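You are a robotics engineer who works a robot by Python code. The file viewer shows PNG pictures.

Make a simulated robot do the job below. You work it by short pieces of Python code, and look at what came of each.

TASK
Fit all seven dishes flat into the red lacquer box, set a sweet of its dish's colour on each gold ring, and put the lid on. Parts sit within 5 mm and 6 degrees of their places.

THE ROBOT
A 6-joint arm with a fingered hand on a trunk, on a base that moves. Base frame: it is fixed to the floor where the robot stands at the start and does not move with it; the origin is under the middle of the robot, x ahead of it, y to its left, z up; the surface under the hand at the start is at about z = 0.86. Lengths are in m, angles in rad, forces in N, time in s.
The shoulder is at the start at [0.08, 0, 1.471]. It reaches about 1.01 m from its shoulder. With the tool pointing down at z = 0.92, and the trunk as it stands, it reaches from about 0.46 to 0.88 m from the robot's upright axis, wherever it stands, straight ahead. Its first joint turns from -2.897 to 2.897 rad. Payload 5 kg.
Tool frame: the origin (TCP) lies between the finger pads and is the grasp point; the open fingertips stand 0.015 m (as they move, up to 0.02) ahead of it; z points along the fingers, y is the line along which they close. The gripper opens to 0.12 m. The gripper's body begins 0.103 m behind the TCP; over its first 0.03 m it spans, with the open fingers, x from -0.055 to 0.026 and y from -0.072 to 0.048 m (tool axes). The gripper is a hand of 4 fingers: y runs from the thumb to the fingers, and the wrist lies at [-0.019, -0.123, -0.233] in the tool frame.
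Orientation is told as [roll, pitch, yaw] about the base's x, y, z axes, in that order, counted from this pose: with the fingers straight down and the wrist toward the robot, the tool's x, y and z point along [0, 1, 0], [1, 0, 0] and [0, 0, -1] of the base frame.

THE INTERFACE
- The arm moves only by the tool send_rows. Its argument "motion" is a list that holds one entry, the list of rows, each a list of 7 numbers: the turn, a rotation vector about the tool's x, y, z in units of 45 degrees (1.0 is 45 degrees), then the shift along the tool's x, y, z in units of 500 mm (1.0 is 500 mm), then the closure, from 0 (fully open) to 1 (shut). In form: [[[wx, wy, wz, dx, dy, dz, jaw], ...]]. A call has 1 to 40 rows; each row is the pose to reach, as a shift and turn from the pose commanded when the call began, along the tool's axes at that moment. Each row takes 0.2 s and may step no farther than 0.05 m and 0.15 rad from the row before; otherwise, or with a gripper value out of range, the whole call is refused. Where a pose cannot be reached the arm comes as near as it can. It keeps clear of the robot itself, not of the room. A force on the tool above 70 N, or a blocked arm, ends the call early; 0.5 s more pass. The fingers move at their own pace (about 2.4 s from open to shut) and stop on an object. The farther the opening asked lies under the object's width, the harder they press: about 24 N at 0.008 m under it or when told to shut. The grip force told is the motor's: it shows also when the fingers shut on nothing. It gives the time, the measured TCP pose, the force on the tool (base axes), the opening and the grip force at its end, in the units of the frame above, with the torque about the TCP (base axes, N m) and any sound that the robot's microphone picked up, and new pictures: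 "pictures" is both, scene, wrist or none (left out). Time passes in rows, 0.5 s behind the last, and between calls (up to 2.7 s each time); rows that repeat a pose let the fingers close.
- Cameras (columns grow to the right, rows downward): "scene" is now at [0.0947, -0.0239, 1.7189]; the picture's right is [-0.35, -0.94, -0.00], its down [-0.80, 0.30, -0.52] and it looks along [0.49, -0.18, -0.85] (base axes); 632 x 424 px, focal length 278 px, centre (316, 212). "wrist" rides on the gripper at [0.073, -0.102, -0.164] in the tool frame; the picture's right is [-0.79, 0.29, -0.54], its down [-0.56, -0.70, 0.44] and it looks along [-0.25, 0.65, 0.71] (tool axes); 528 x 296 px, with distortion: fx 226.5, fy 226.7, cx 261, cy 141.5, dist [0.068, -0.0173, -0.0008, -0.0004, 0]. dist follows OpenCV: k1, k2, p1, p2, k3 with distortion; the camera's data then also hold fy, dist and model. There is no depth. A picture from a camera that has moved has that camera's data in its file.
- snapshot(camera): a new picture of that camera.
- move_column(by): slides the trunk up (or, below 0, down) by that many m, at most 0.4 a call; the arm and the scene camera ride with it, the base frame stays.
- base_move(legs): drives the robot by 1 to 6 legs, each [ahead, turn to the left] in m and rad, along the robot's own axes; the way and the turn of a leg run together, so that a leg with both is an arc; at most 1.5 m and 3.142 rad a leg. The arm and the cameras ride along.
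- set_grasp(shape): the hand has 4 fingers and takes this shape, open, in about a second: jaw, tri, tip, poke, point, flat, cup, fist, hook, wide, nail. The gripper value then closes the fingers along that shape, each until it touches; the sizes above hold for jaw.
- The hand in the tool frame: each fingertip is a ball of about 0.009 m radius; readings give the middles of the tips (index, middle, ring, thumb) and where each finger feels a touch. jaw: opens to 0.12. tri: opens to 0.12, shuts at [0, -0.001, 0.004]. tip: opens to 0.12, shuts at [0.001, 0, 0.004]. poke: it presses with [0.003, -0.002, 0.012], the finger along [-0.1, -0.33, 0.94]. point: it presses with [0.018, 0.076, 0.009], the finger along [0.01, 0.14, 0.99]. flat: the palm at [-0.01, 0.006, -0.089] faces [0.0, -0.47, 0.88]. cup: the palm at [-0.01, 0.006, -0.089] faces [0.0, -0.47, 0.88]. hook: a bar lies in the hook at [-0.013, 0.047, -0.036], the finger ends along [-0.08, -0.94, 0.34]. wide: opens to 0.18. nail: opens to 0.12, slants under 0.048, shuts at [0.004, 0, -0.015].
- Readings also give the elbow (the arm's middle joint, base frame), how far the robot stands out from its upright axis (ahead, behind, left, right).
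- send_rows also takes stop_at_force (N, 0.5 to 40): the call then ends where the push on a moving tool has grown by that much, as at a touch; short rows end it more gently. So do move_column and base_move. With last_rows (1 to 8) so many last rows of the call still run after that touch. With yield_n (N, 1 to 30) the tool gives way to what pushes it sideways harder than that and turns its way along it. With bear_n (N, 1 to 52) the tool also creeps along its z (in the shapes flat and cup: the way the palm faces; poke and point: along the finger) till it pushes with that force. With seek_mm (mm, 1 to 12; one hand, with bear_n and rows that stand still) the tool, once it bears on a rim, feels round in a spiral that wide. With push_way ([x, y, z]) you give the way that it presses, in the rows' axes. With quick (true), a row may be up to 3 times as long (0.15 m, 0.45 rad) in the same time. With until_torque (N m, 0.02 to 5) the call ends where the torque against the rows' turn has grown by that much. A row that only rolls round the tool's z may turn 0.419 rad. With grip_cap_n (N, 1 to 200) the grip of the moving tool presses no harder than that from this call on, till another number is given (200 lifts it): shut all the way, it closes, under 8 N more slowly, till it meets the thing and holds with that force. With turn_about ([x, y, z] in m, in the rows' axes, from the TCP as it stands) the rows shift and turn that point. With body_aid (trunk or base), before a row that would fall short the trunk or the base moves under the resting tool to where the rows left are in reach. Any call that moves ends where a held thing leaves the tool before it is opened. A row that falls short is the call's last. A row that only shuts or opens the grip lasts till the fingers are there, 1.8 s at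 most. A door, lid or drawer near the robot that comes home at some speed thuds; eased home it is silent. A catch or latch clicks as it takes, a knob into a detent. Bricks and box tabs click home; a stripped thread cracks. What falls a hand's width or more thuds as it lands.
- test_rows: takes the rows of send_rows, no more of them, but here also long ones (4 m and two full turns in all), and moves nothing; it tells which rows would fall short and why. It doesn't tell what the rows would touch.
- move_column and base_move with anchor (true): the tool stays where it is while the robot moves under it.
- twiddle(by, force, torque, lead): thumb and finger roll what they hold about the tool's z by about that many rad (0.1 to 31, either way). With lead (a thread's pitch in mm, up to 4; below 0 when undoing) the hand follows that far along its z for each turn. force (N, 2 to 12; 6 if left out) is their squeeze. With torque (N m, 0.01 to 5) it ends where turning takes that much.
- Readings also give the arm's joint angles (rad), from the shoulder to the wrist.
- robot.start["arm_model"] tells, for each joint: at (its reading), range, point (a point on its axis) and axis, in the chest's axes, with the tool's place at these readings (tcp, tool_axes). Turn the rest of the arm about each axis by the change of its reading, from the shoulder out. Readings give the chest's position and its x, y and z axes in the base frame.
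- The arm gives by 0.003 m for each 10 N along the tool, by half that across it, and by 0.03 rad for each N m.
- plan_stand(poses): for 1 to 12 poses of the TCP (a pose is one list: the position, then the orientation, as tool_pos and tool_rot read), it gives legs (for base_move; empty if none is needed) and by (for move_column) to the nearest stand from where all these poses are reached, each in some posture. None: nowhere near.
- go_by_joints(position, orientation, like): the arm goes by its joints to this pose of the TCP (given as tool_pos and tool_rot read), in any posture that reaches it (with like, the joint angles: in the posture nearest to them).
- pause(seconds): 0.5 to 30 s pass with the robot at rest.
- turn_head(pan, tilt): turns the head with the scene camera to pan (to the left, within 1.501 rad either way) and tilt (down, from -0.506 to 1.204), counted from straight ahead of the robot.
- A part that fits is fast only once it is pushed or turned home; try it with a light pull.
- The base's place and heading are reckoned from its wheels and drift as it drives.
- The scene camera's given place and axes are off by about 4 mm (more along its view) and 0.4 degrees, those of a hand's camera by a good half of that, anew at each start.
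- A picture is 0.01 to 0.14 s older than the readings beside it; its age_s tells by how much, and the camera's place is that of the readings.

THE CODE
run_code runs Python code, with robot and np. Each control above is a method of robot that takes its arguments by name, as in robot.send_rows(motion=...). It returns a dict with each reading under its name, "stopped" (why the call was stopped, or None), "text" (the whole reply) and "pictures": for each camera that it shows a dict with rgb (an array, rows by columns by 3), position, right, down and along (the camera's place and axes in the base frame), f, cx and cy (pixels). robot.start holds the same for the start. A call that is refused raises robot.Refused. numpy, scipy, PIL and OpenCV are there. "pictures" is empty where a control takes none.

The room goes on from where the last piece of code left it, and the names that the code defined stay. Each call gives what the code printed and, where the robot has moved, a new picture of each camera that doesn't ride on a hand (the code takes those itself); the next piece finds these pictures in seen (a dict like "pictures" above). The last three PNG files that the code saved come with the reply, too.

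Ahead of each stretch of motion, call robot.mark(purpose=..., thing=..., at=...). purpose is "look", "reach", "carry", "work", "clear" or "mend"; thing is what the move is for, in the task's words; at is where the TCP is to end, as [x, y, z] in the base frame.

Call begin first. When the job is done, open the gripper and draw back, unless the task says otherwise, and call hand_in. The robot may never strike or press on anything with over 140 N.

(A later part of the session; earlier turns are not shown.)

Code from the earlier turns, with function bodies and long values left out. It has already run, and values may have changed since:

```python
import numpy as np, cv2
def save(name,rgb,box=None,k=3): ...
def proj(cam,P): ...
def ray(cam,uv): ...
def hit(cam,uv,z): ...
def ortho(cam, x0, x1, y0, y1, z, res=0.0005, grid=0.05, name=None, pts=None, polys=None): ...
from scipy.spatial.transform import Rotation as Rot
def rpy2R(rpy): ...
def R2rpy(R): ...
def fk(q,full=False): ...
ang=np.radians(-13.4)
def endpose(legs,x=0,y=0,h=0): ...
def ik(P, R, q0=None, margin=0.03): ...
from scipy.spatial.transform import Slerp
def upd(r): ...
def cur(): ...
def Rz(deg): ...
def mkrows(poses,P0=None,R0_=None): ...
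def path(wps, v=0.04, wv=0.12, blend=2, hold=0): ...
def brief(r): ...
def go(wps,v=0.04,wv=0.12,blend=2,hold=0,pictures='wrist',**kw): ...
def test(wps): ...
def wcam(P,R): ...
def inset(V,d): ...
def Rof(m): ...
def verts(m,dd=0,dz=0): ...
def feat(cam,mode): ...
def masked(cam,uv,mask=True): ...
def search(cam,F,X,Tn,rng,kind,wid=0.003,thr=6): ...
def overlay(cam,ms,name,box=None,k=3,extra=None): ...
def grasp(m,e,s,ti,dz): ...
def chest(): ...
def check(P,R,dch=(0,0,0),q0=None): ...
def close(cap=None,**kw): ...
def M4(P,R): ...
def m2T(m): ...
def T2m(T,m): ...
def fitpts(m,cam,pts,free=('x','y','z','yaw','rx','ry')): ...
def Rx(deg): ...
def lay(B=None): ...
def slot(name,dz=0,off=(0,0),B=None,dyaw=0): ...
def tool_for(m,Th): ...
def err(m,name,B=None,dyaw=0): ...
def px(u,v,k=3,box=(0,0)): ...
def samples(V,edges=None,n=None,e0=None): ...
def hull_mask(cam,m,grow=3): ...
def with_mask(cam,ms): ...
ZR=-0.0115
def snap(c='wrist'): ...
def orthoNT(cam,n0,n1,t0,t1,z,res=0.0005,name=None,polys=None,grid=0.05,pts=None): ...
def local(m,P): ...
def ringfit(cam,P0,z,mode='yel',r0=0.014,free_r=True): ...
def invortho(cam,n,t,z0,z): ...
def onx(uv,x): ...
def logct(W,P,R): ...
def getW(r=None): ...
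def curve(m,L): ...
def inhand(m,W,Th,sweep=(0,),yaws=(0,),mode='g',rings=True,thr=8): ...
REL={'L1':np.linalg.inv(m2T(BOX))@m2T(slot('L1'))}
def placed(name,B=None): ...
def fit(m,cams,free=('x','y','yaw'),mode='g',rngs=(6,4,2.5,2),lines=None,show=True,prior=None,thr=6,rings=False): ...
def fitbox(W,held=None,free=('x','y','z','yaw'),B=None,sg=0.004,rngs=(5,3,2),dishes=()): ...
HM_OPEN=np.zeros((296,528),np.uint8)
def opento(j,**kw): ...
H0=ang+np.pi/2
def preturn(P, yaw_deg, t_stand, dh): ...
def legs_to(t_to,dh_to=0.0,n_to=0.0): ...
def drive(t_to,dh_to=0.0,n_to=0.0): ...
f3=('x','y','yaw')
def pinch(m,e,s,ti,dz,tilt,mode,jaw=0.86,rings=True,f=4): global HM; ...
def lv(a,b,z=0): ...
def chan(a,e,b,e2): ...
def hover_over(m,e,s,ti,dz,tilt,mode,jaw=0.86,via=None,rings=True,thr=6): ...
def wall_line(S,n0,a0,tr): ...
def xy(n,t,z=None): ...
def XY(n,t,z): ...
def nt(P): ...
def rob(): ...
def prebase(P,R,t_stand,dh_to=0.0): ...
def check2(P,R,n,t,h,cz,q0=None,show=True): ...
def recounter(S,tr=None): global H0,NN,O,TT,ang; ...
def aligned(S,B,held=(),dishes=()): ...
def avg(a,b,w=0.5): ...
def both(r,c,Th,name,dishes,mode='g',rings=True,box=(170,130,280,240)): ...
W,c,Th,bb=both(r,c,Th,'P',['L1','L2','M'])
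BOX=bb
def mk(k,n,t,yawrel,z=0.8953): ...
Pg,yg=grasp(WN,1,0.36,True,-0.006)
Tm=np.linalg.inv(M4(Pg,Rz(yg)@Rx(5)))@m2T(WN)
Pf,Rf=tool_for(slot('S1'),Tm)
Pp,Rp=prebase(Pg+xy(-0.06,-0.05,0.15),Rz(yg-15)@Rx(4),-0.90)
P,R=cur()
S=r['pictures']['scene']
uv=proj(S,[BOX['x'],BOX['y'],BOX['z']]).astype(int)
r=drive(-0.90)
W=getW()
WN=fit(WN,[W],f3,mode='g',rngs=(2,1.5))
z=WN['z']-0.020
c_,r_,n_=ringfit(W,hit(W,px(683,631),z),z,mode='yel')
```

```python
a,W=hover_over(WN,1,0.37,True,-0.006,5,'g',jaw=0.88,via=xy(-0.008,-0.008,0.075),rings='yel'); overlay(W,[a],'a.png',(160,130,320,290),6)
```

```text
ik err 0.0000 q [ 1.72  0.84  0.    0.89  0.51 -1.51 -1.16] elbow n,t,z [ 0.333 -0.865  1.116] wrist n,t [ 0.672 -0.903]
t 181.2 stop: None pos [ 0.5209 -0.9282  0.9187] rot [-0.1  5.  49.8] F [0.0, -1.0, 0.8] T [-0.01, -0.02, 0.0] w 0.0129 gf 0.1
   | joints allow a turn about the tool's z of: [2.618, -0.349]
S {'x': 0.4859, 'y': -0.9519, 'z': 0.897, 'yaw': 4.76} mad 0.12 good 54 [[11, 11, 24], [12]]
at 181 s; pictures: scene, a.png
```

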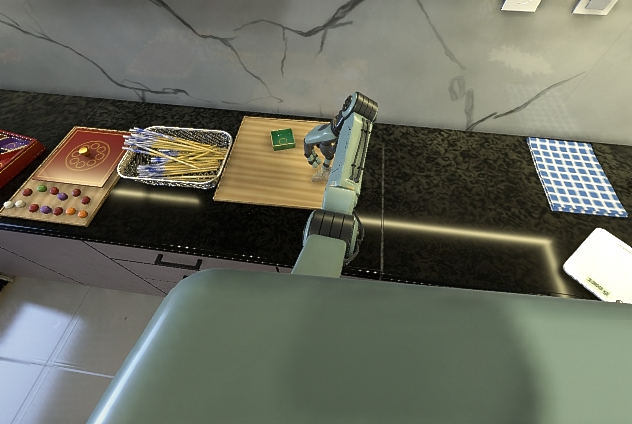

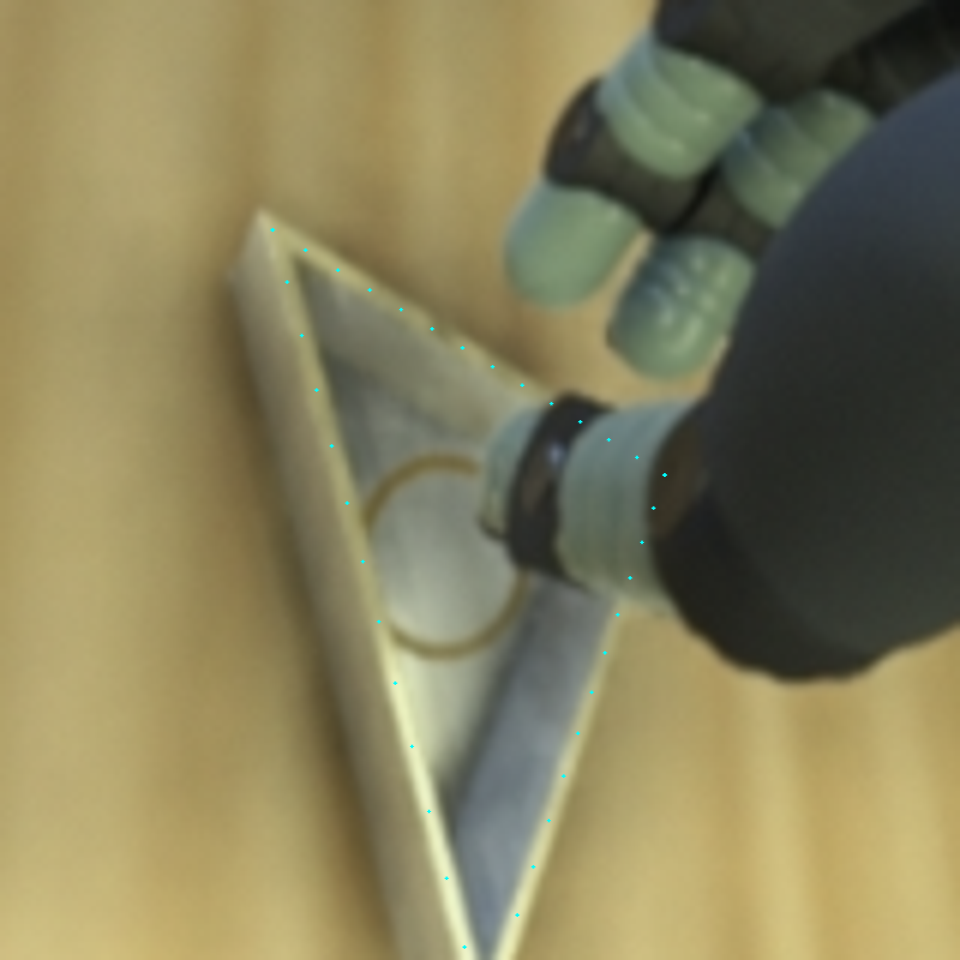

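```python
WN=dict(a,z=0.896); WN=fit(WN,[W],f3,rings='yel',rngs=(2,1.5))
c,Th,W=pinch(WN,1,0.37,True,-0.0055,5,'g',jaw=0.89,rings='yel')
if Th is not None:
    P,R=cur(); Pf,Rf=tool_for(slot('S1'),Th); print(nt(Pf),np.degrees(R2rpy(Rf)))
    Pp,Rp=prebase(XY(0.60,0.45,1.03),Rz(-15+np.degrees(ang))@Rx(4),0.20); check(Pp,Rp)
    wps=[(P+[0,0,0.02],R,1.0,0.012),(P+xy(-0.03,0.02,0.10),Rz(35)@Rx(4),1.0,0.03),(Pp,Rp,1.0)]
    t=robot.test_rows(motion=[mkrows(path(wps))]); print(t['text'][:150])
    robot.mark(purpose='carry',thing='white dish into the box',at=list(map(float,Pf)))
    r=go(wps,hold=0)
    W=getW(r); c,Th=inhand(c,W,Th,sweep=(0,),rings='yel'); overlay(W,[c],'a.png',(160,130,320,290),6)
```

```text
S {'x': 0.4864, 'y': -0.9519, 'yaw': 4.78} mad 0.20 good 52 [[11, 10, 24], [11]]
t 182.8 stop: None pos [ 0.5215 -0.9277  0.8925] rot [-0.1  4.9 49.8] F [0.2, 0.0, 0.3] T [-0.01, 0.0, 0.02] w 0.0129 gf 0.0
   | joints allow a turn about the tool's z of: [2.618, -0.349]
S {'x': 0.4864, 'y': -0.9509, 'z': 0.8971, 'yaw': 4.72} mad 0.12 good 33 [[8, 7, 18], [0]]
t 183.9 stop: None pos [ 0.5226 -0.9284  0.8903] rot [-0.1  4.9 49.8] F [0.3, -0.2, -0.2] T [0.0, -0.03, 0.03] w 0.0002 gf 24.4
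   | mean force: [0.39, 0.34, 0.38]
   | touch: [[0.0106, 0.0016, 0.005], [-0.0102, 0.0008, 0.0034], -, [-0.0003, -0.0001, 0.0029]]
   | joints allow a turn about the tool's z of: [2.618, -0.349]
[[0.012, 0.0081, 0.0051], [-0.0098, 0.0082, 0.0047], [-0.0332, -0.0076, -0.069], [0.0005, -0.0078, 0.0039]]
S {'x': 0.4851, 'y': -0.9524, 'z': 0.897, 'yaw': 3.21, 'rx': -0.26, 'ry': 1.14} mad 0.10 good 56 [[14, 7, 23], [12]]
 rim z [0.8972 0.8958 0.8967] swing -3.9
[0.5743891  0.47339184] [ -0.76505856   3.94900822 -65.02336137]
ik err 0.0000 q [ 1.23  0.6   0.    1.8  -0.33 -1.89  0.42] elbow n,t,z [ 0.25  -0.733  1.047] wrist n,t [ 0.49  -0.637]
every row is in reach
fingertips at the last pose, as now bent (base frame): [[0.461, -0.74, 1.026], [0.452, -0.76, 1.027], [0.433, -0.776, 1.101], [0
t 187.7 stop: None pos [ 0.4507 -0.7471  1.0324] rot [  0.1   4.4 -24.4] F [-1.2, -0.1, -1.2] T [0.02, -0.03, 0.01] w 0.0002 gf 24.0
   | touch: [[0.0119, 0.0019, 0.0034], [-0.0111, 0.001, 0.0048], -, [0.0002, -0.0003, 0.0026]]
   | joints allow a turn about the tool's z of: [0.349, -1.745]
S {'x': 0.4189, 'y': -0.7154, 'z': 1.041, 'yaw': -72.06, 'rx': -3.88, 'ry': 1.51} mad 0.27 good 37 [[14, 5, 23], [8]]
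 rim z [1.0446 1.0396 1.0373] swing -0.5
at 188 s; pictures: scene, a.png
```

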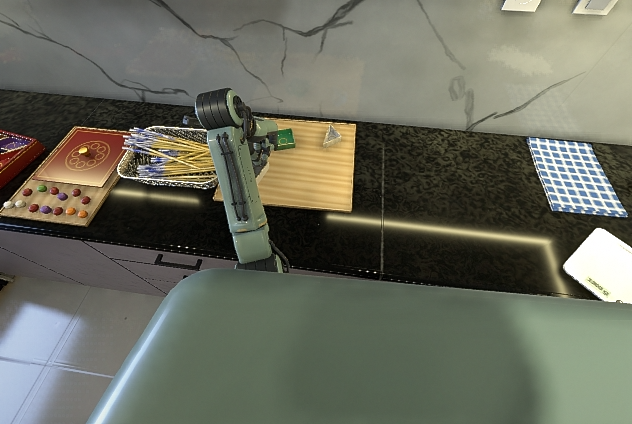

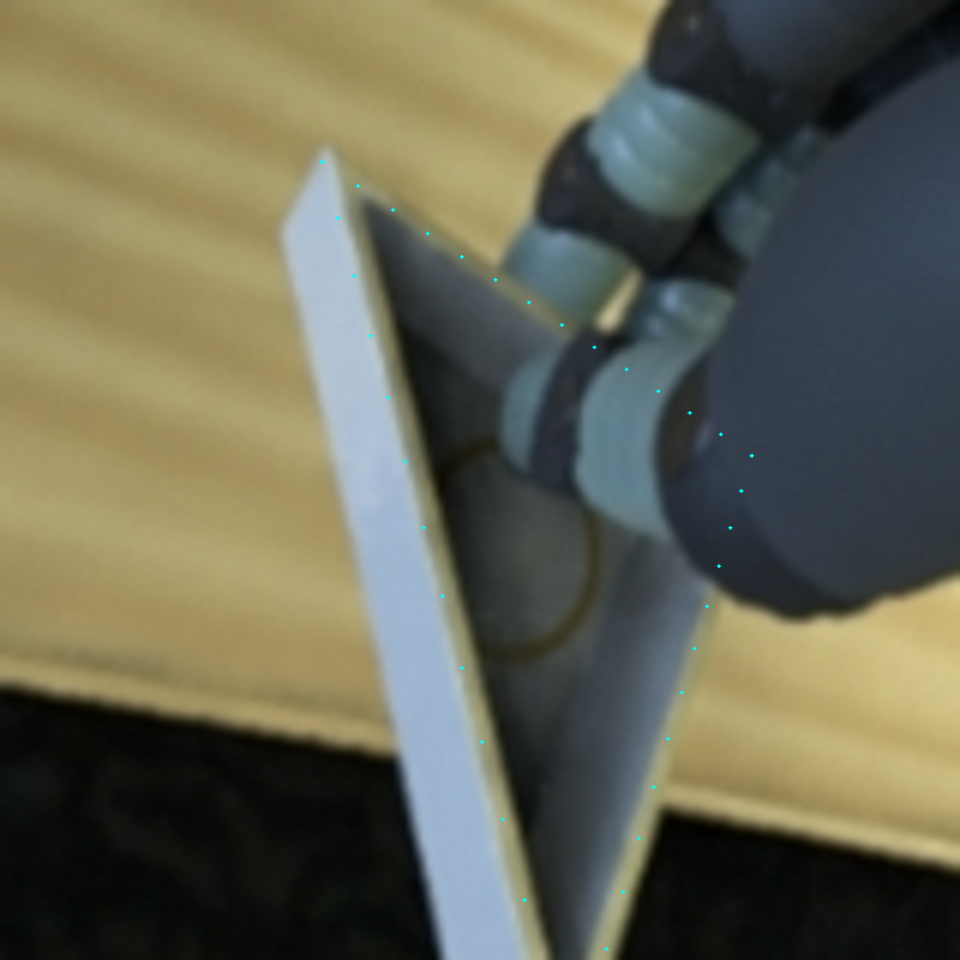

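```python
r=drive(0.20); recounter(r['pictures']['scene']); W=getW()
c=T2m(M4(*cur())@Th,c)
bb=fitbox(W,[c],dishes=['L1','L2','M','P'],rngs=(10,7,4,2),sg=0.015)
overlay(W,[c,verts(bb,bb['w'])]+[placed(n,bb) for n in ('L1','L2','M','P')],'a.png')
```

```text
t 193.9 stop: None pos [0.6672 0.3425 1.033 ] rot [  0.1   4.2 -26.8] F [-0.4, -0.1, -1.4] T [-0.02, 0.01, 0.01] w 0.0002 gf 24.0
   | touch: [[0.0116, 0.0028, 0.004], [-0.013, 0.001, 0.0052], -, [0.0002, -0.0003, 0.0035]]
robot n,t,h [-0.0092  0.2277  1.367 ]
counter 105 -11.04 [-0.0055  0.0012] robot [-0.0098  0.2278  1.367 ] H0 1.3781
B {'x': 0.6549, 'y': 0.2674, 'z': 0.9075, 'yaw': -20.89} mad 0.22 good 198 [[21, 18, 57, 0], [22, 17, 54, 0], [0, 5, 10], [4, 15, 0], [12, 21, 3], [0, 0, 0, 0]]
at 194 s; pictures: scene, a.png
```

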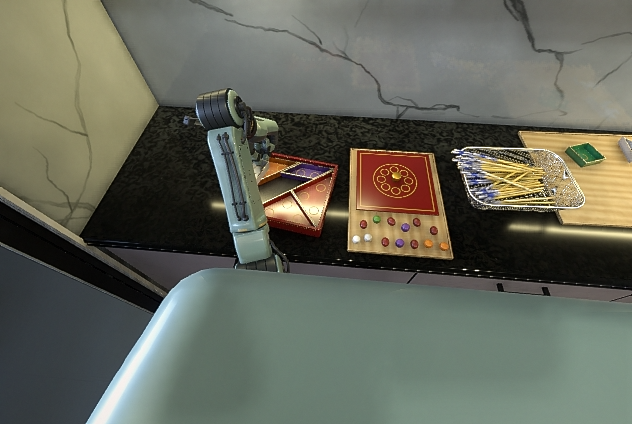

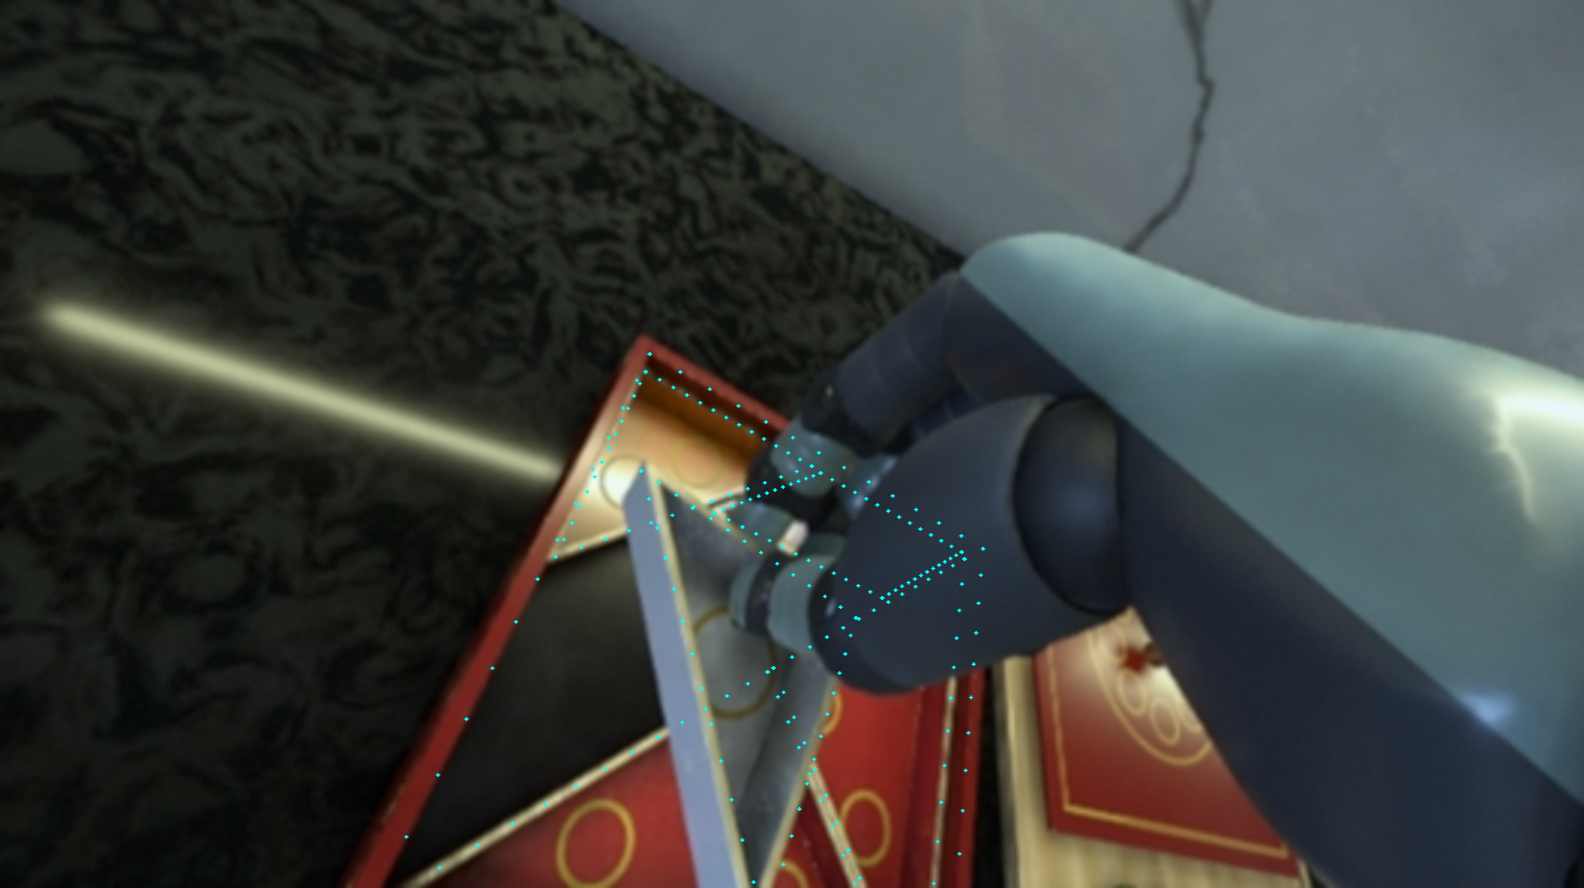

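```python
BOX=bb; D4=['L1','L2','M','P']
c,Th=inhand(c,W,Th,mode='yel',rings='yel',thr=5)
o=(-0.0035,-0.004)
P1,R1=tool_for(slot('S1',0.043,off=o),Th); check(P1,R1)
P,R=cur(); Rm=Slerp([0,1],Rot.from_matrix([R,R1]))(0.8).as_matrix()
wps=[(P1+[0,0,0.025],Rm,1.0,0.03),(P1,R1,1.0,0.015)]
t=robot.test_rows(motion=[mkrows(path(wps,wv=0.11))]); print(t['text'][:150])
r=go(wps,wv=0.11,hold=1,pictures='both')
W=getW(r); c,Th=inhand(c,W,Th,mode='yel',rings='yel',thr=5); bb=fitbox(W,[c],dishes=D4); err(c,'S1',bb)
overlay(W,[c,verts(bb,bb['w'])]+[placed(n,bb) for n in D4],'a.png',(100,60,400,296),5)
```

```text
S {'x': 0.6362, 'y': 0.3748, 'z': 1.041, 'yaw': -75.38, 'rx': 0.74, 'ry': 2.74} mad 0.08 good 46 [[10, 6, 23], [14]]
 rim z [1.0402 1.0384 1.0416] swing -3.0
ik err 0.0000 q [ 1.11  0.56  0.    1.54 -0.63 -1.91  1.06] elbow n,t,z [0.218 0.415 1.035] wrist n,t [0.5  0.55]
every row is in reach
fingertips at the last pose, as now bent (base frame): [[0.664, 0.349, 0.926], [0.641, 0.339, 0.927], [0.623, 0.338, 1.011], [0.
t 196.2 stop: None pos [0.6502 0.3507 0.9318] rot [ -2.7   3.2 -62.3] F [0.4, -0.5, -1.5] T [-0.04, -0.03, 0.0] w 0.0002 gf 23.9
   | touch: [[0.0119, 0.0024, 0.0036], [-0.011, 0.0014, 0.0047], -, [-0.0003, -0.0011, 0.0049]]
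   | joints allow a turn about the tool's z of: [0.175, -2.793]
S {'x': 0.6419, 'y': 0.3951, 'z': 0.939, 'yaw': -107.71, 'rx': -0.11, 'ry': 1.52} mad 0.10 good 53 [[14, 7, 23], [12]]
 rim z [0.9391 0.9375 0.9389] swing -2.0
B {'x': 0.6552, 'y': 0.2677, 'z': 0.9076, 'yaw': -20.74} mad 0.26 good 322 [[7, 57, 53, 41], [6, 60, 52, 47], [0, 0, 0], [2, 0, 20], [24, 8, 24], [14, 2, 24, 24]]
  S1 corner errors mm (layout X,Y,z) [[-8.4, -2.6, 42.9], [-5.4, -5.4, 41.4], [-2.7, -2.5, 42.7]] yaw 3.0
at 196 s; pictures: scene, a.png
```

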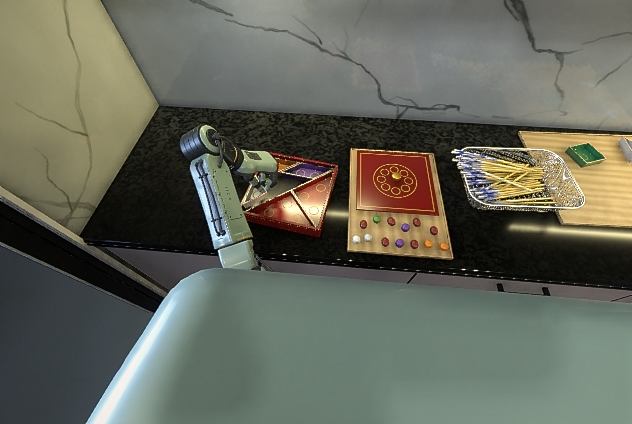

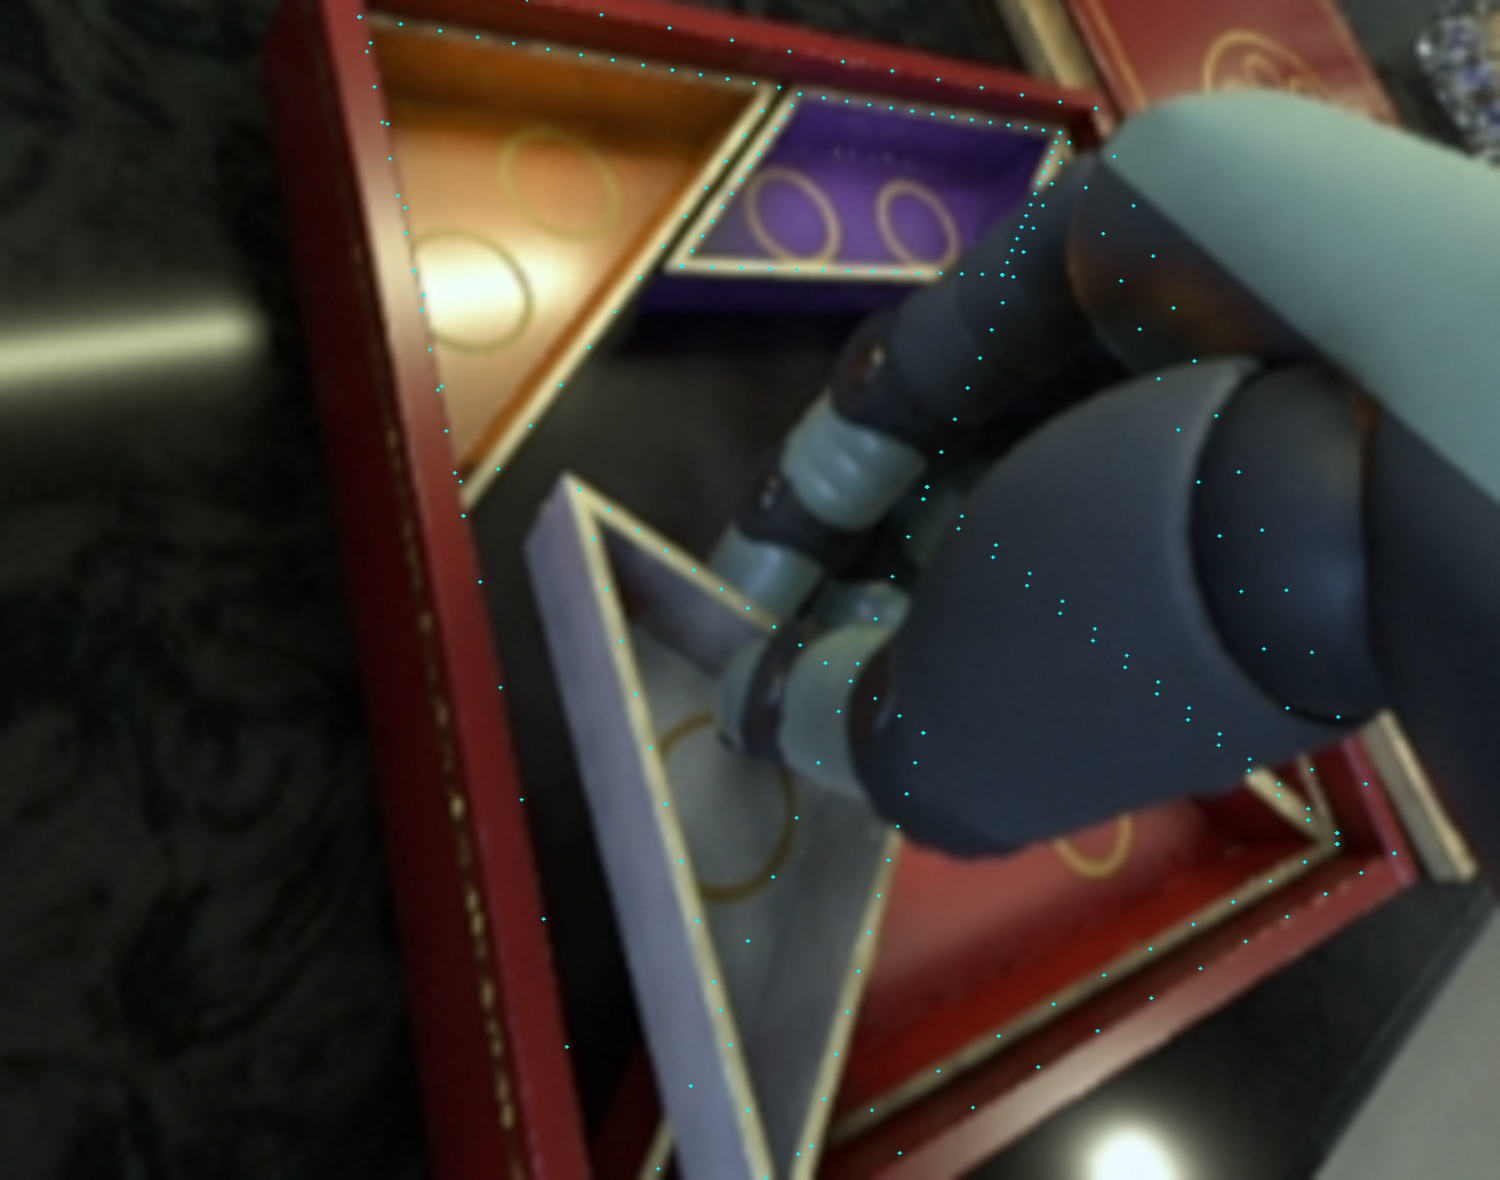

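```python
BOX=bb
o=(-0.003,-0.0042)
P1,R1=tool_for(slot('S1',0.036,off=o),Th); P2,R2=tool_for(slot('S1',0.010,off=o),Th)
r=go([(P1,R1,1.0,0.005),(P2,R2,1.0,0.005)],wv=0.03,blend=1,hold=1,stop_at_force=3,pictures='both')
W=getW(r); c,Th=inhand(c,W,Th,mode='yel',rings='yel',thr=5); bb=fitbox(W,[c],dishes=D4); e=err(c,'S1',bb)
if not r['stopped'] and np.abs(e[:,:2]-np.array(o)*1000).max()<3.5:
    BOX=bb
    P1,R1=tool_for(slot('S1',0.002,off=(-0.001,-0.002)),Th); P2,R2=tool_for(slot('S1',0.0,off=(0.0015,0.001)),Th)
    r=go([(P1,R1,1.0,0.004),(P2,R2,1.0,0.002)],wv=0.03,blend=1,hold=2,stop_at_force=3.5,pictures='both')
    print('force in layout',np.array(r['wrist_force'])[:2]@lay()[1])
    W=getW(r); c,Th=inhand(c,W,Th,mode='yel',rings='yel',thr=5); bb=fitbox(W,[c],dishes=D4); e=err(c,'S1',bb)
overlay(W,[c,verts(bb,bb['w'])]+[placed(n,bb) for n in D4],'a.png',(100,60,400,296),5)
```

```text
t 198.4 stop: None pos [0.6504 0.3529 0.9003] rot [ -3.4   1.9 -65.5] F [-0.1, 0.2, -0.5] T [-0.03, 0.0, 0.03] w 0.0002 gf 24.2
   | touch: [[0.0112, 0.0019, 0.0044], [-0.0111, 0.0004, 0.0048], -, [-0.0005, -0.0006, 0.004]]
   | joints allow a turn about the tool's z of: [0.349, -3.316]
S {'x': 0.6449, 'y': 0.3975, 'z': 0.9063, 'yaw': -111.19, 'rx': -0.27, 'ry': 0.32} mad 0.09 good 56 [[14, 7, 23], [13]]
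 rim z [0.9065 0.906  0.906 ] swing -1.5
B {'x': 0.6543, 'y': 0.2688, 'z': 0.9083, 'yaw': -20.86} mad 0.31 good 247 [[3, 57, 31, 32], [5, 60, 22, 39], [4, 0, 0], [0, 0, 21], [24, 2, 24], [18, 13, 24, 24]]
  S1 corner errors mm (layout X,Y,z) [[-2.7, -5.3, 9.7], [-3.0, -5.0, 9.2], [-3.3, -5.3, 9.2]] yaw -0.3
t 200.8 stop: stopped in row 8: the force on the tool changed by as much as was asked; the commanded pose now lies on the row's line, as far along as the tool got pos [0.6466 0.3582 0.8924] rot [ -3.6   1.4 -65.1] F [1.5, -0.3, 1.7] T [-0.03, -0.04, -0.02] w 0.0002 gf 24.1
   | mean force: [2.17, -0.4, 1.3]
   | touch: [[0.0116, 0.0021, 0.0031], [-0.0105, 0.0023, 0.0051], -, [-0.0001, -0.0014, 0.0037]]
   | joints allow a turn about the tool's z of: [0.349, -3.316]
   | stopped in row 8: the force on the tool changed by as much as was asked; the commanded pose now lies on the row's line, as far along as the tool got
force in layout [ 0.25383042 -1.50849929]
S {'x': 0.6387, 'y': 0.3972, 'z': 0.8932, 'yaw': -111.52, 'rx': -0.86, 'ry': 3.35} mad 0.20 good 49 [[15, 6, 24], [12]]
 rim z [0.8939 0.8899 0.8922] swing 1.5
B {'x': 0.6551, 'y': 0.2671, 'z': 0.9083, 'yaw': -20.85} mad 0.33 good 258 [[4, 53, 32, 33], [5, 60, 23, 38], [5, 0, 1], [0, 0, 21], [23, 0, 24], [20, 16, 24, 24]]
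  S1 corner errors mm (layout X,Y,z) [[-3.7, 1.6, -3.0], [-4.1, 2.2, -6.9], [-4.8, 1.6, -4.6]] yaw -0.7
at 201 s; pictures: scene, a.png
```

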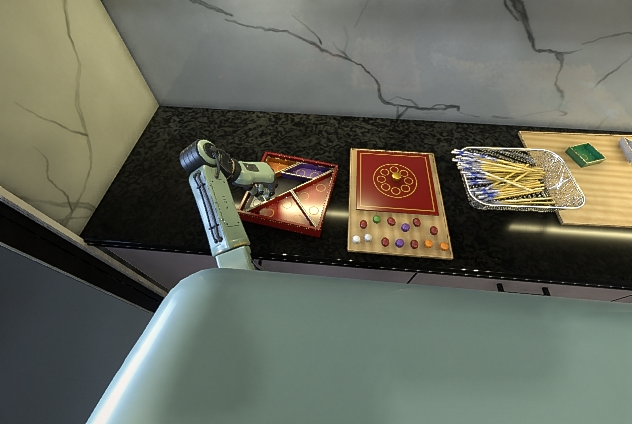

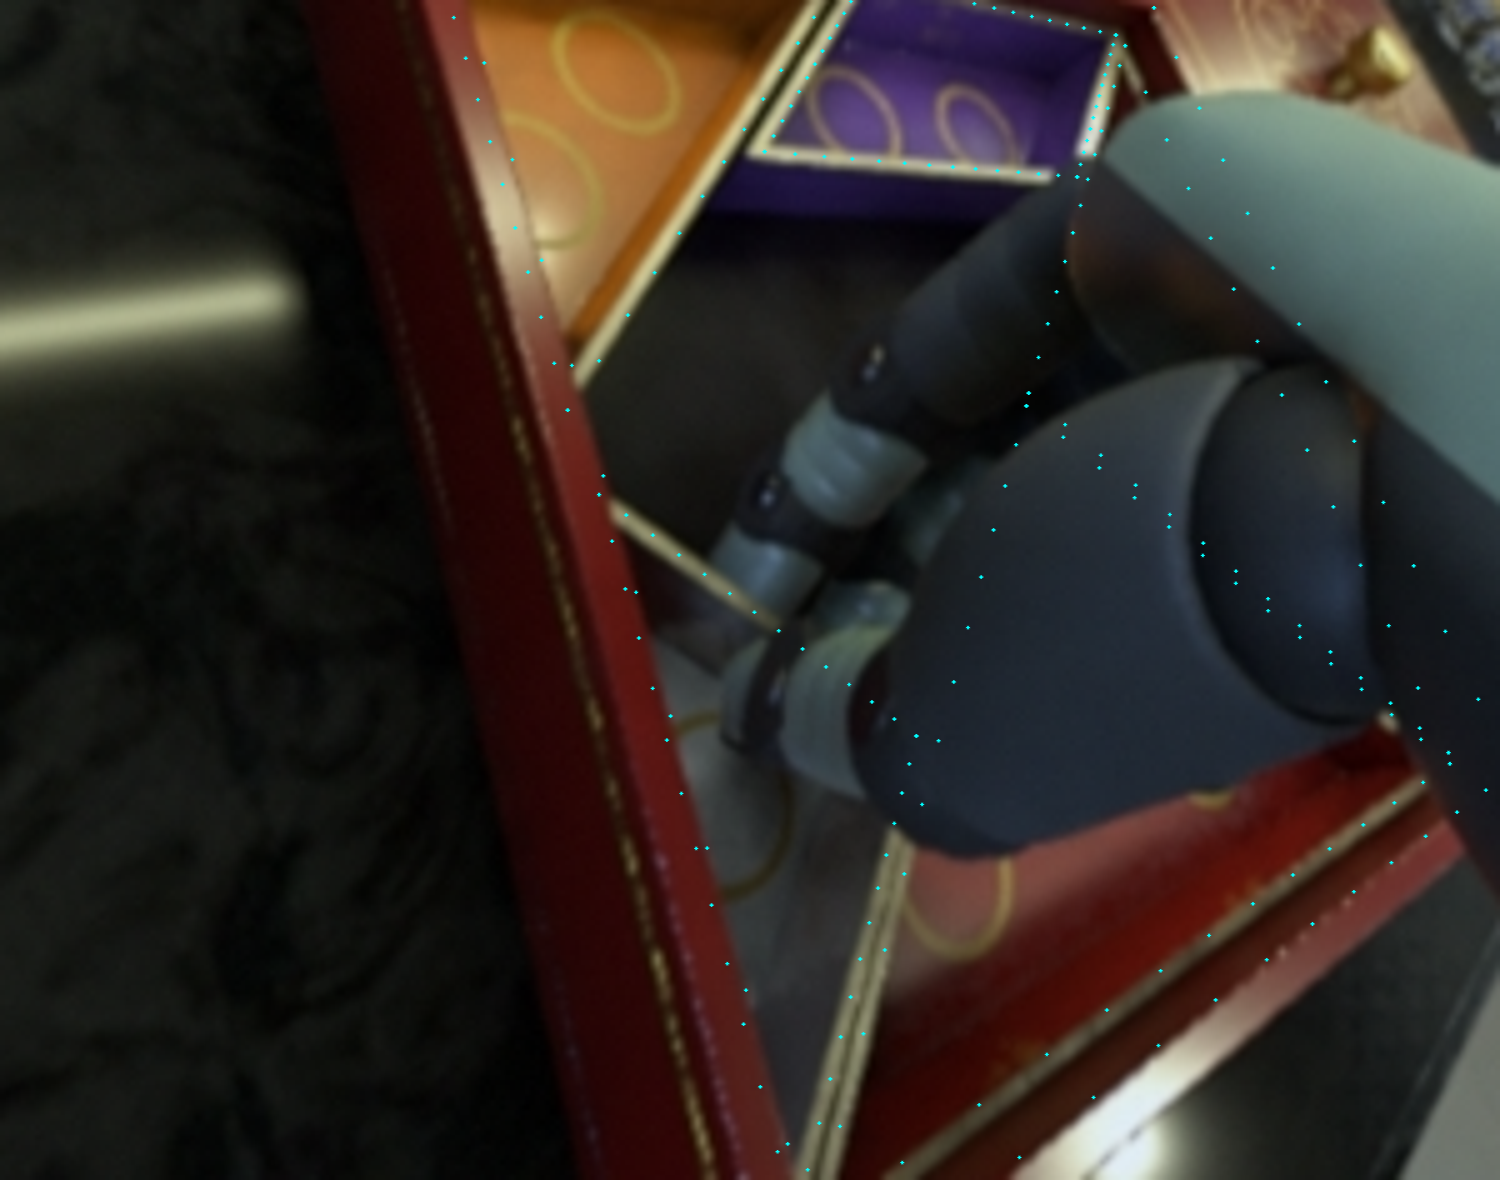

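```python
LS=[dict(kind='ridge',mode='g',edges=[0,1]),dict(kind='ridge',mode='yel',ring=1,wid=0.002,thr=4)]
a=fit(slot('S1',B=bb),[W],f3,lines=LS,rngs=(4,2,1.5)); err(a,'S1',bb)
a2=fit(a,[W],('x','y','z','yaw'),lines=LS,rngs=(2,1.5),prior=dict(z=0.002)); err(a2,'S1',bb)
l2=fit(placed('L2',bb),[W],f3,rngs=(2,1.5),prior=dict(x=.002,y=.002,yaw=.01),rings=True); err(l2,'L2',bb)
overlay(W,[a,l2],'a.png',(190,140,330,296),7)
```

```text
S {'x': 0.6405, 'y': 0.4015, 'yaw': 249.18} mad 0.10 good 28 [[14, 6], [12]]
  S1 corner errors mm (layout X,Y,z) [[0.4, 1.4, 0.0], [0.4, 1.4, 0.0], [0.4, 1.4, 0.0]] yaw 0.0
S {'x': 0.6406, 'y': 0.4016, 'z': 0.897, 'yaw': 249.21} mad 0.10 good 28 [[14, 6], [12]]
  S1 corner errors mm (layout X,Y,z) [[0.5, 1.4, 0.1], [0.5, 1.4, 0.1], [0.6, 1.4, 0.1]] yaw 0.1
L {'x': 0.5436, 'y': 0.3099, 'yaw': -20.1} mad 0.11 good 30 [[0, 7, 21], [5, 0, 0]]
  L2 corner errors mm (layout X,Y,z) [[0.4, -2.1, 0.0], [1.8, -0.6, 0.0], [0.3, 0.9, 0.0]] yaw 0.8
at 201 s; pictures: a.png
```

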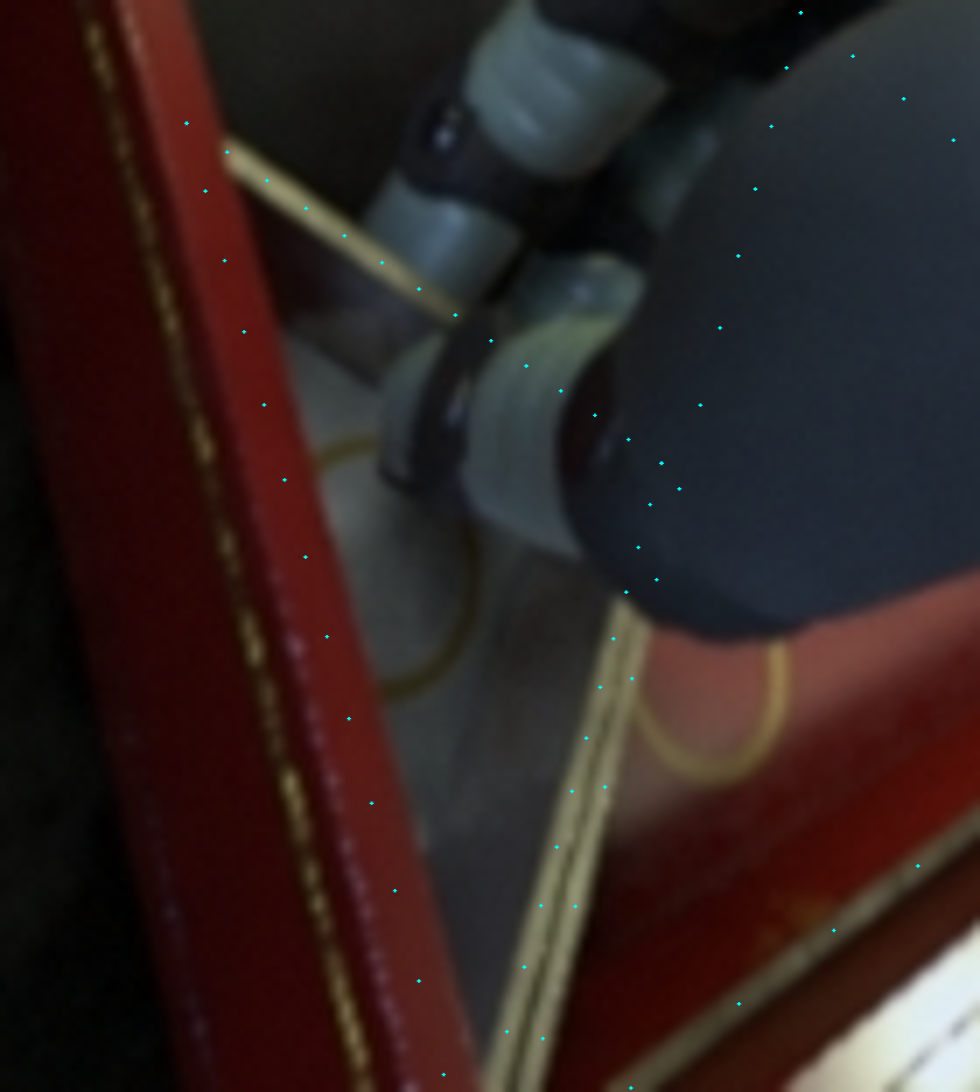

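```python
BOX=bb; REL['S1']=np.linalg.inv(m2T(BOX))@m2T(a); D5=D4+['S1']
robot.mark(purpose='clear',thing='white dish in the box',at=list(map(float,cur()[0]+[0,0,0.14])))
r=opento(0.92); HM=HM_OPEN
WF=mk('S',0.879,-0.797,-96)
Pg,yg=grasp(WF,0,0.66,False,-0.004); print(nt(Pg),yg-np.degrees(ang)); check2(Pg,Rz(yg)@Rx(-12),0,-0.92,H0-0.9,1.36)
Pp,Rp=prebase(Pg+xy(-0.10,-0.05,0.145),Rz(yg-20)@Rx(-10),-0.92,-0.9); print(nt(Pp),np.degrees(R2rpy(Rp))); check(Pp,Rp)
P,R=cur()
wps=[(P+[0,0,0.035],R,0.92,0.02),(P+xy(-0.02,0.05,0.115),Rz(-35)@Rx(-5),0.90),(Pp,Rp,0.89)]
t=robot.test_rows(motion=[mkrows(path(wps,wv=0.13))]); print(t['text'][:250])
```

```text
t 202.2 stop: None pos [0.6465 0.3584 0.8921] rot [ -3.8   1.5 -65.1] F [-0.8, 0.1, -0.7] T [0.01, -0.02, 0.01] w 0.0102 gf 0.1
   | mean force: [0.4, -0.28, 0.4]
   | joints allow a turn about the tool's z of: [0.349, -3.316]
[ 0.85676833 -0.83298986] 39.000000000000085
  err 0.0000 q [ 0.79  0.89  0.    0.67  0.69 -1.02 -1.01] elbow [ 0.4  -0.91  1.13]
[0.43836945 0.83832564] [-6.36110936e-15 -1.00000000e+01  5.88895322e+01]
ik err 0.0000 q [ 0.82  0.62  0.    1.65  0.34 -1.52 -0.36] elbow n,t,z [0.192 0.488 1.053] wrist n,t [0.401 0.68 ]
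every row is in reach
fingertips at the last pose, as now bent (base frame): [[0.582, 0.76, 1.034], [0.602, 0.748, 1.034], [0.603, 0.707, 1.101], [0.577, 0.729, 1.03]]
at 202 s; pictures: scene
```

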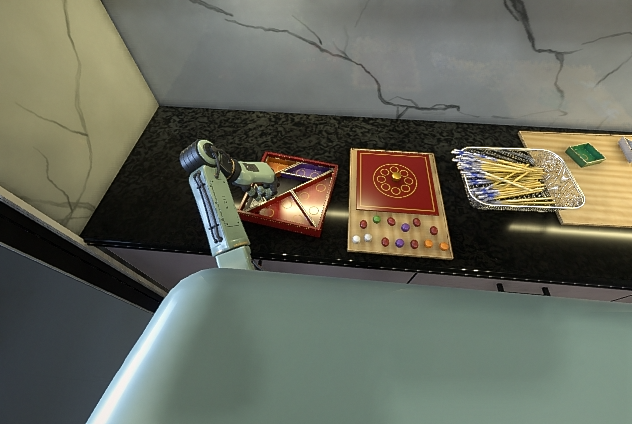

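```python
check2(Pg,Rz(yg)@Rx(-12),0,-0.92,H0-0.72,1.36)
Pp,Rp=prebase(Pg+xy(-0.13,-0.13,0.145),Rz(yg-35)@Rx(-8),-0.92,-0.72); print(nt(Pp),np.degrees(R2rpy(Rp))); check(Pp,Rp)
P,R=cur()
wps=[(P+[0,0,0.035],R,0.92,0.02),(P+xy(0.0,0.04,0.115),Rz(-35)@Rx(-5),0.90),(Pp,Rp,0.89)]
t=robot.test_rows(motion=[mkrows(path(wps,wv=0.13))]); print(t['text'][:100])
if t['text'].startswith('every'):
    r=go(wps,wv=0.13,pictures='scene'); S=r['pictures']['scene']
    uv=proj(S,[BOX['x'],BOX['y'],BOX['z']]).astype(int); save('b.png',S['rgb'],(uv[0]-62,uv[1]-55,uv[0]+62,uv[1]+50),8)
    robot.mark(purpose='reach',thing='far white dish',at=list(map(float,Pg)))
    r=drive(-0.92,-0.72); W=getW(); save('a.png',W['rgb'],None,3)
```

```text
err 0.0000 q [ 0.99  0.96  0.    0.53  0.73 -0.97 -1.08] elbow [ 0.41 -0.91  1.16]
[0.56980088 0.66795538] [ 0.         -8.         33.57629184]
ik err 0.0000 q [ 1.09  0.6   0.    1.72  0.22 -1.56 -0.23] elbow n,t,z [0.228 0.423 1.047] wrist n,t [0.474 0.546]
every row is in reach
fingertips at the last pose, as now bent (base frame): [[0.686, 0.567, 1.034],
t 206.2 stop: None pos [0.6812 0.5493 1.0356] rot [-0.2 -8.3 33.5] F [0.1, 0.1, 0.0] T [0.01, 0.01, -0.02] w 0.0131 gf 0.1
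   | joints allow a turn about the tool's z of: [1.745, -1.92]
t 215.1 stop: None pos [ 0.4915 -1.1198  1.0352] rot [-0.1 -8.4 -7.7] F [-0.1, -0.3, -0.7] T [0.01, 0.02, -0.02] w 0.0131 gf 0.1
robot n,t,h [-0.0202 -0.9576  0.646 ]
at 215 s; pictures: scene, b.png, a.png
```

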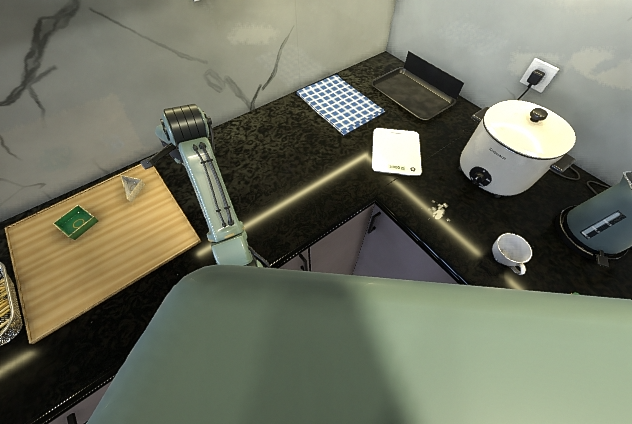

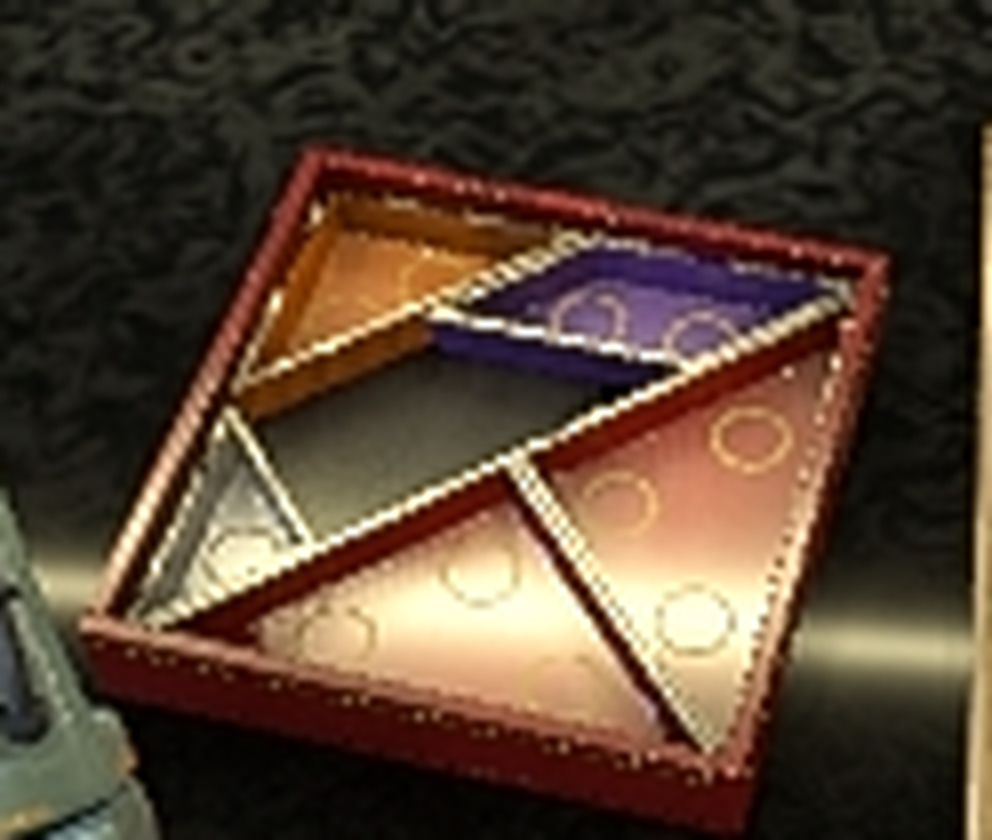

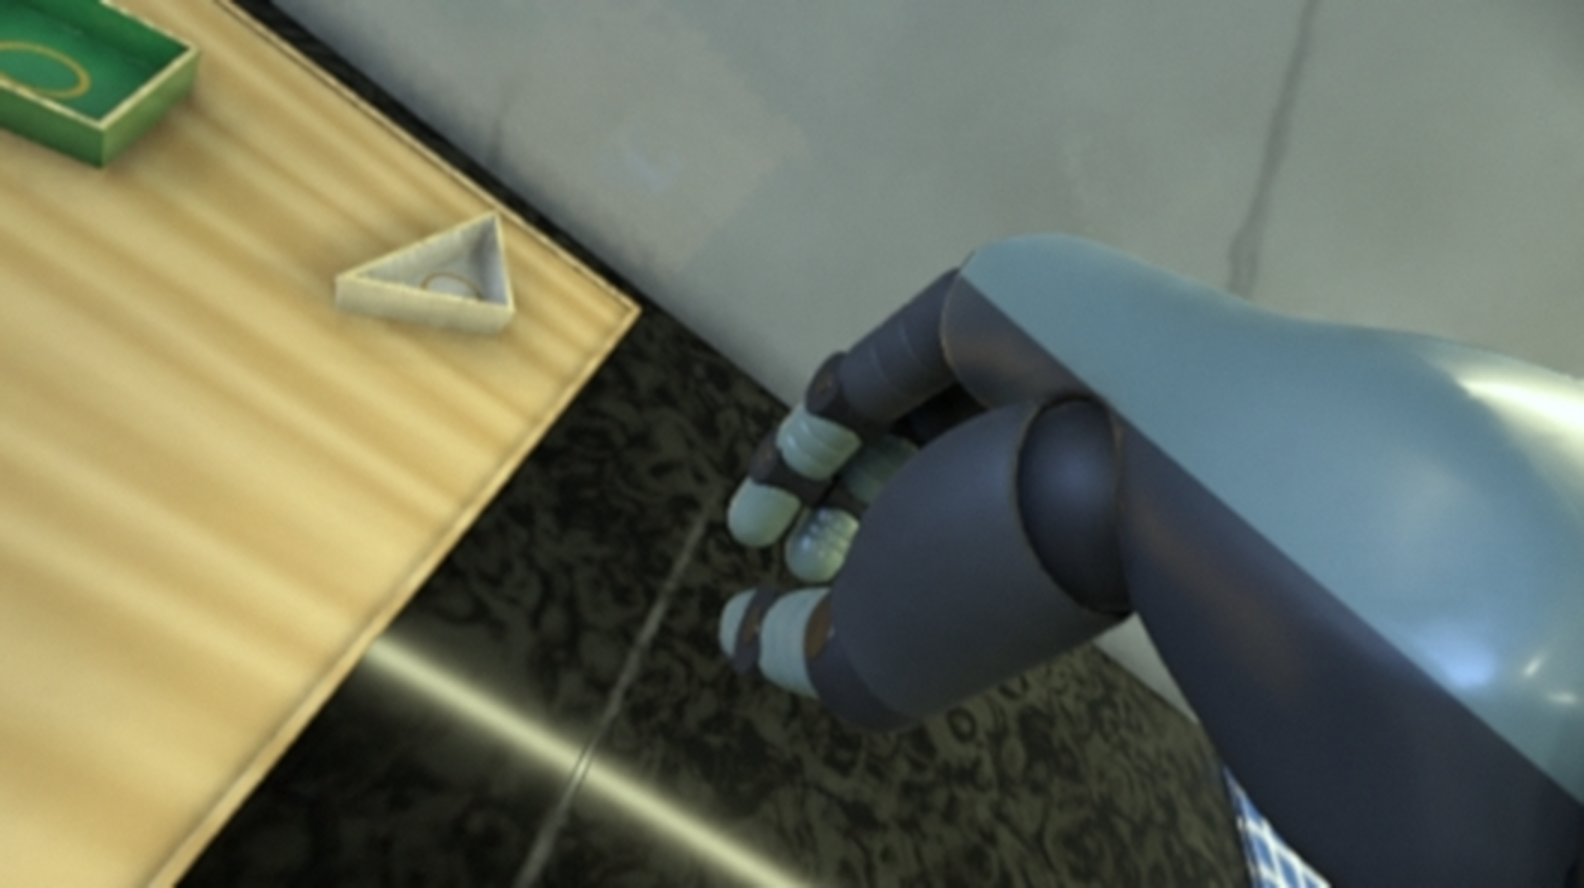

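```python
recounter(r['pictures']['scene'],tr=(-1.45,-0.6))
WF=fitpts(mk('S',0.879,-0.797,-96),W,{0:px(343,277),1:px(511,307),2:px(494,216)},f3)
WF=fit(WF,[W],f3,mode='g',rngs=(1.5,1.2),prior=dict(x=.003,y=.003,yaw=.03)); print(np.round(nt(verts(WF)),3),np.degrees(WF['yaw']-ang))
Pg,yg=grasp(WF,0,0.66,False,-0.004)
for dz in (0,-0.05,-0.09): check(Pg,Rz(yg)@Rx(-12),(0,0,dz))
overlay(W,[WF],'a.png',(100,55,190,125),10)
```

```text
counter 110 -10.14 [-0.0261  0.0049] robot [-0.0143 -0.9571  0.646 ] H0 1.3938
S {'x': 0.6957, 'y': -0.9574, 'yaw': -106.93} mad 0.15 good 71 [[24, 24, 24]]
[[ 0.826 -0.816]
 [ 0.873 -0.876]
 [ 0.933 -0.829]] -96.79260773752127
ik err 0.0013 q [ 0.93  1.11  0.    0.21  0.81 -0.81 -1.2 ] elbow n,t,z [ 0.417 -0.94   1.216] wrist n,t [ 0.735 -0.975]
ik err 0.0000 q [ 0.93  1.    0.    0.6   0.67 -1.03 -0.96] elbow n,t,z [ 0.398 -0.938  1.123] wrist n,t [ 0.737 -0.975]
ik err 0.0000 q [ 0.93  0.99  0.    0.73  0.63 -1.12 -0.88] elbow n,t,z [ 0.397 -0.938  1.081] wrist n,t [ 0.737 -0.975]
at 215 s; pictures: a.png
```

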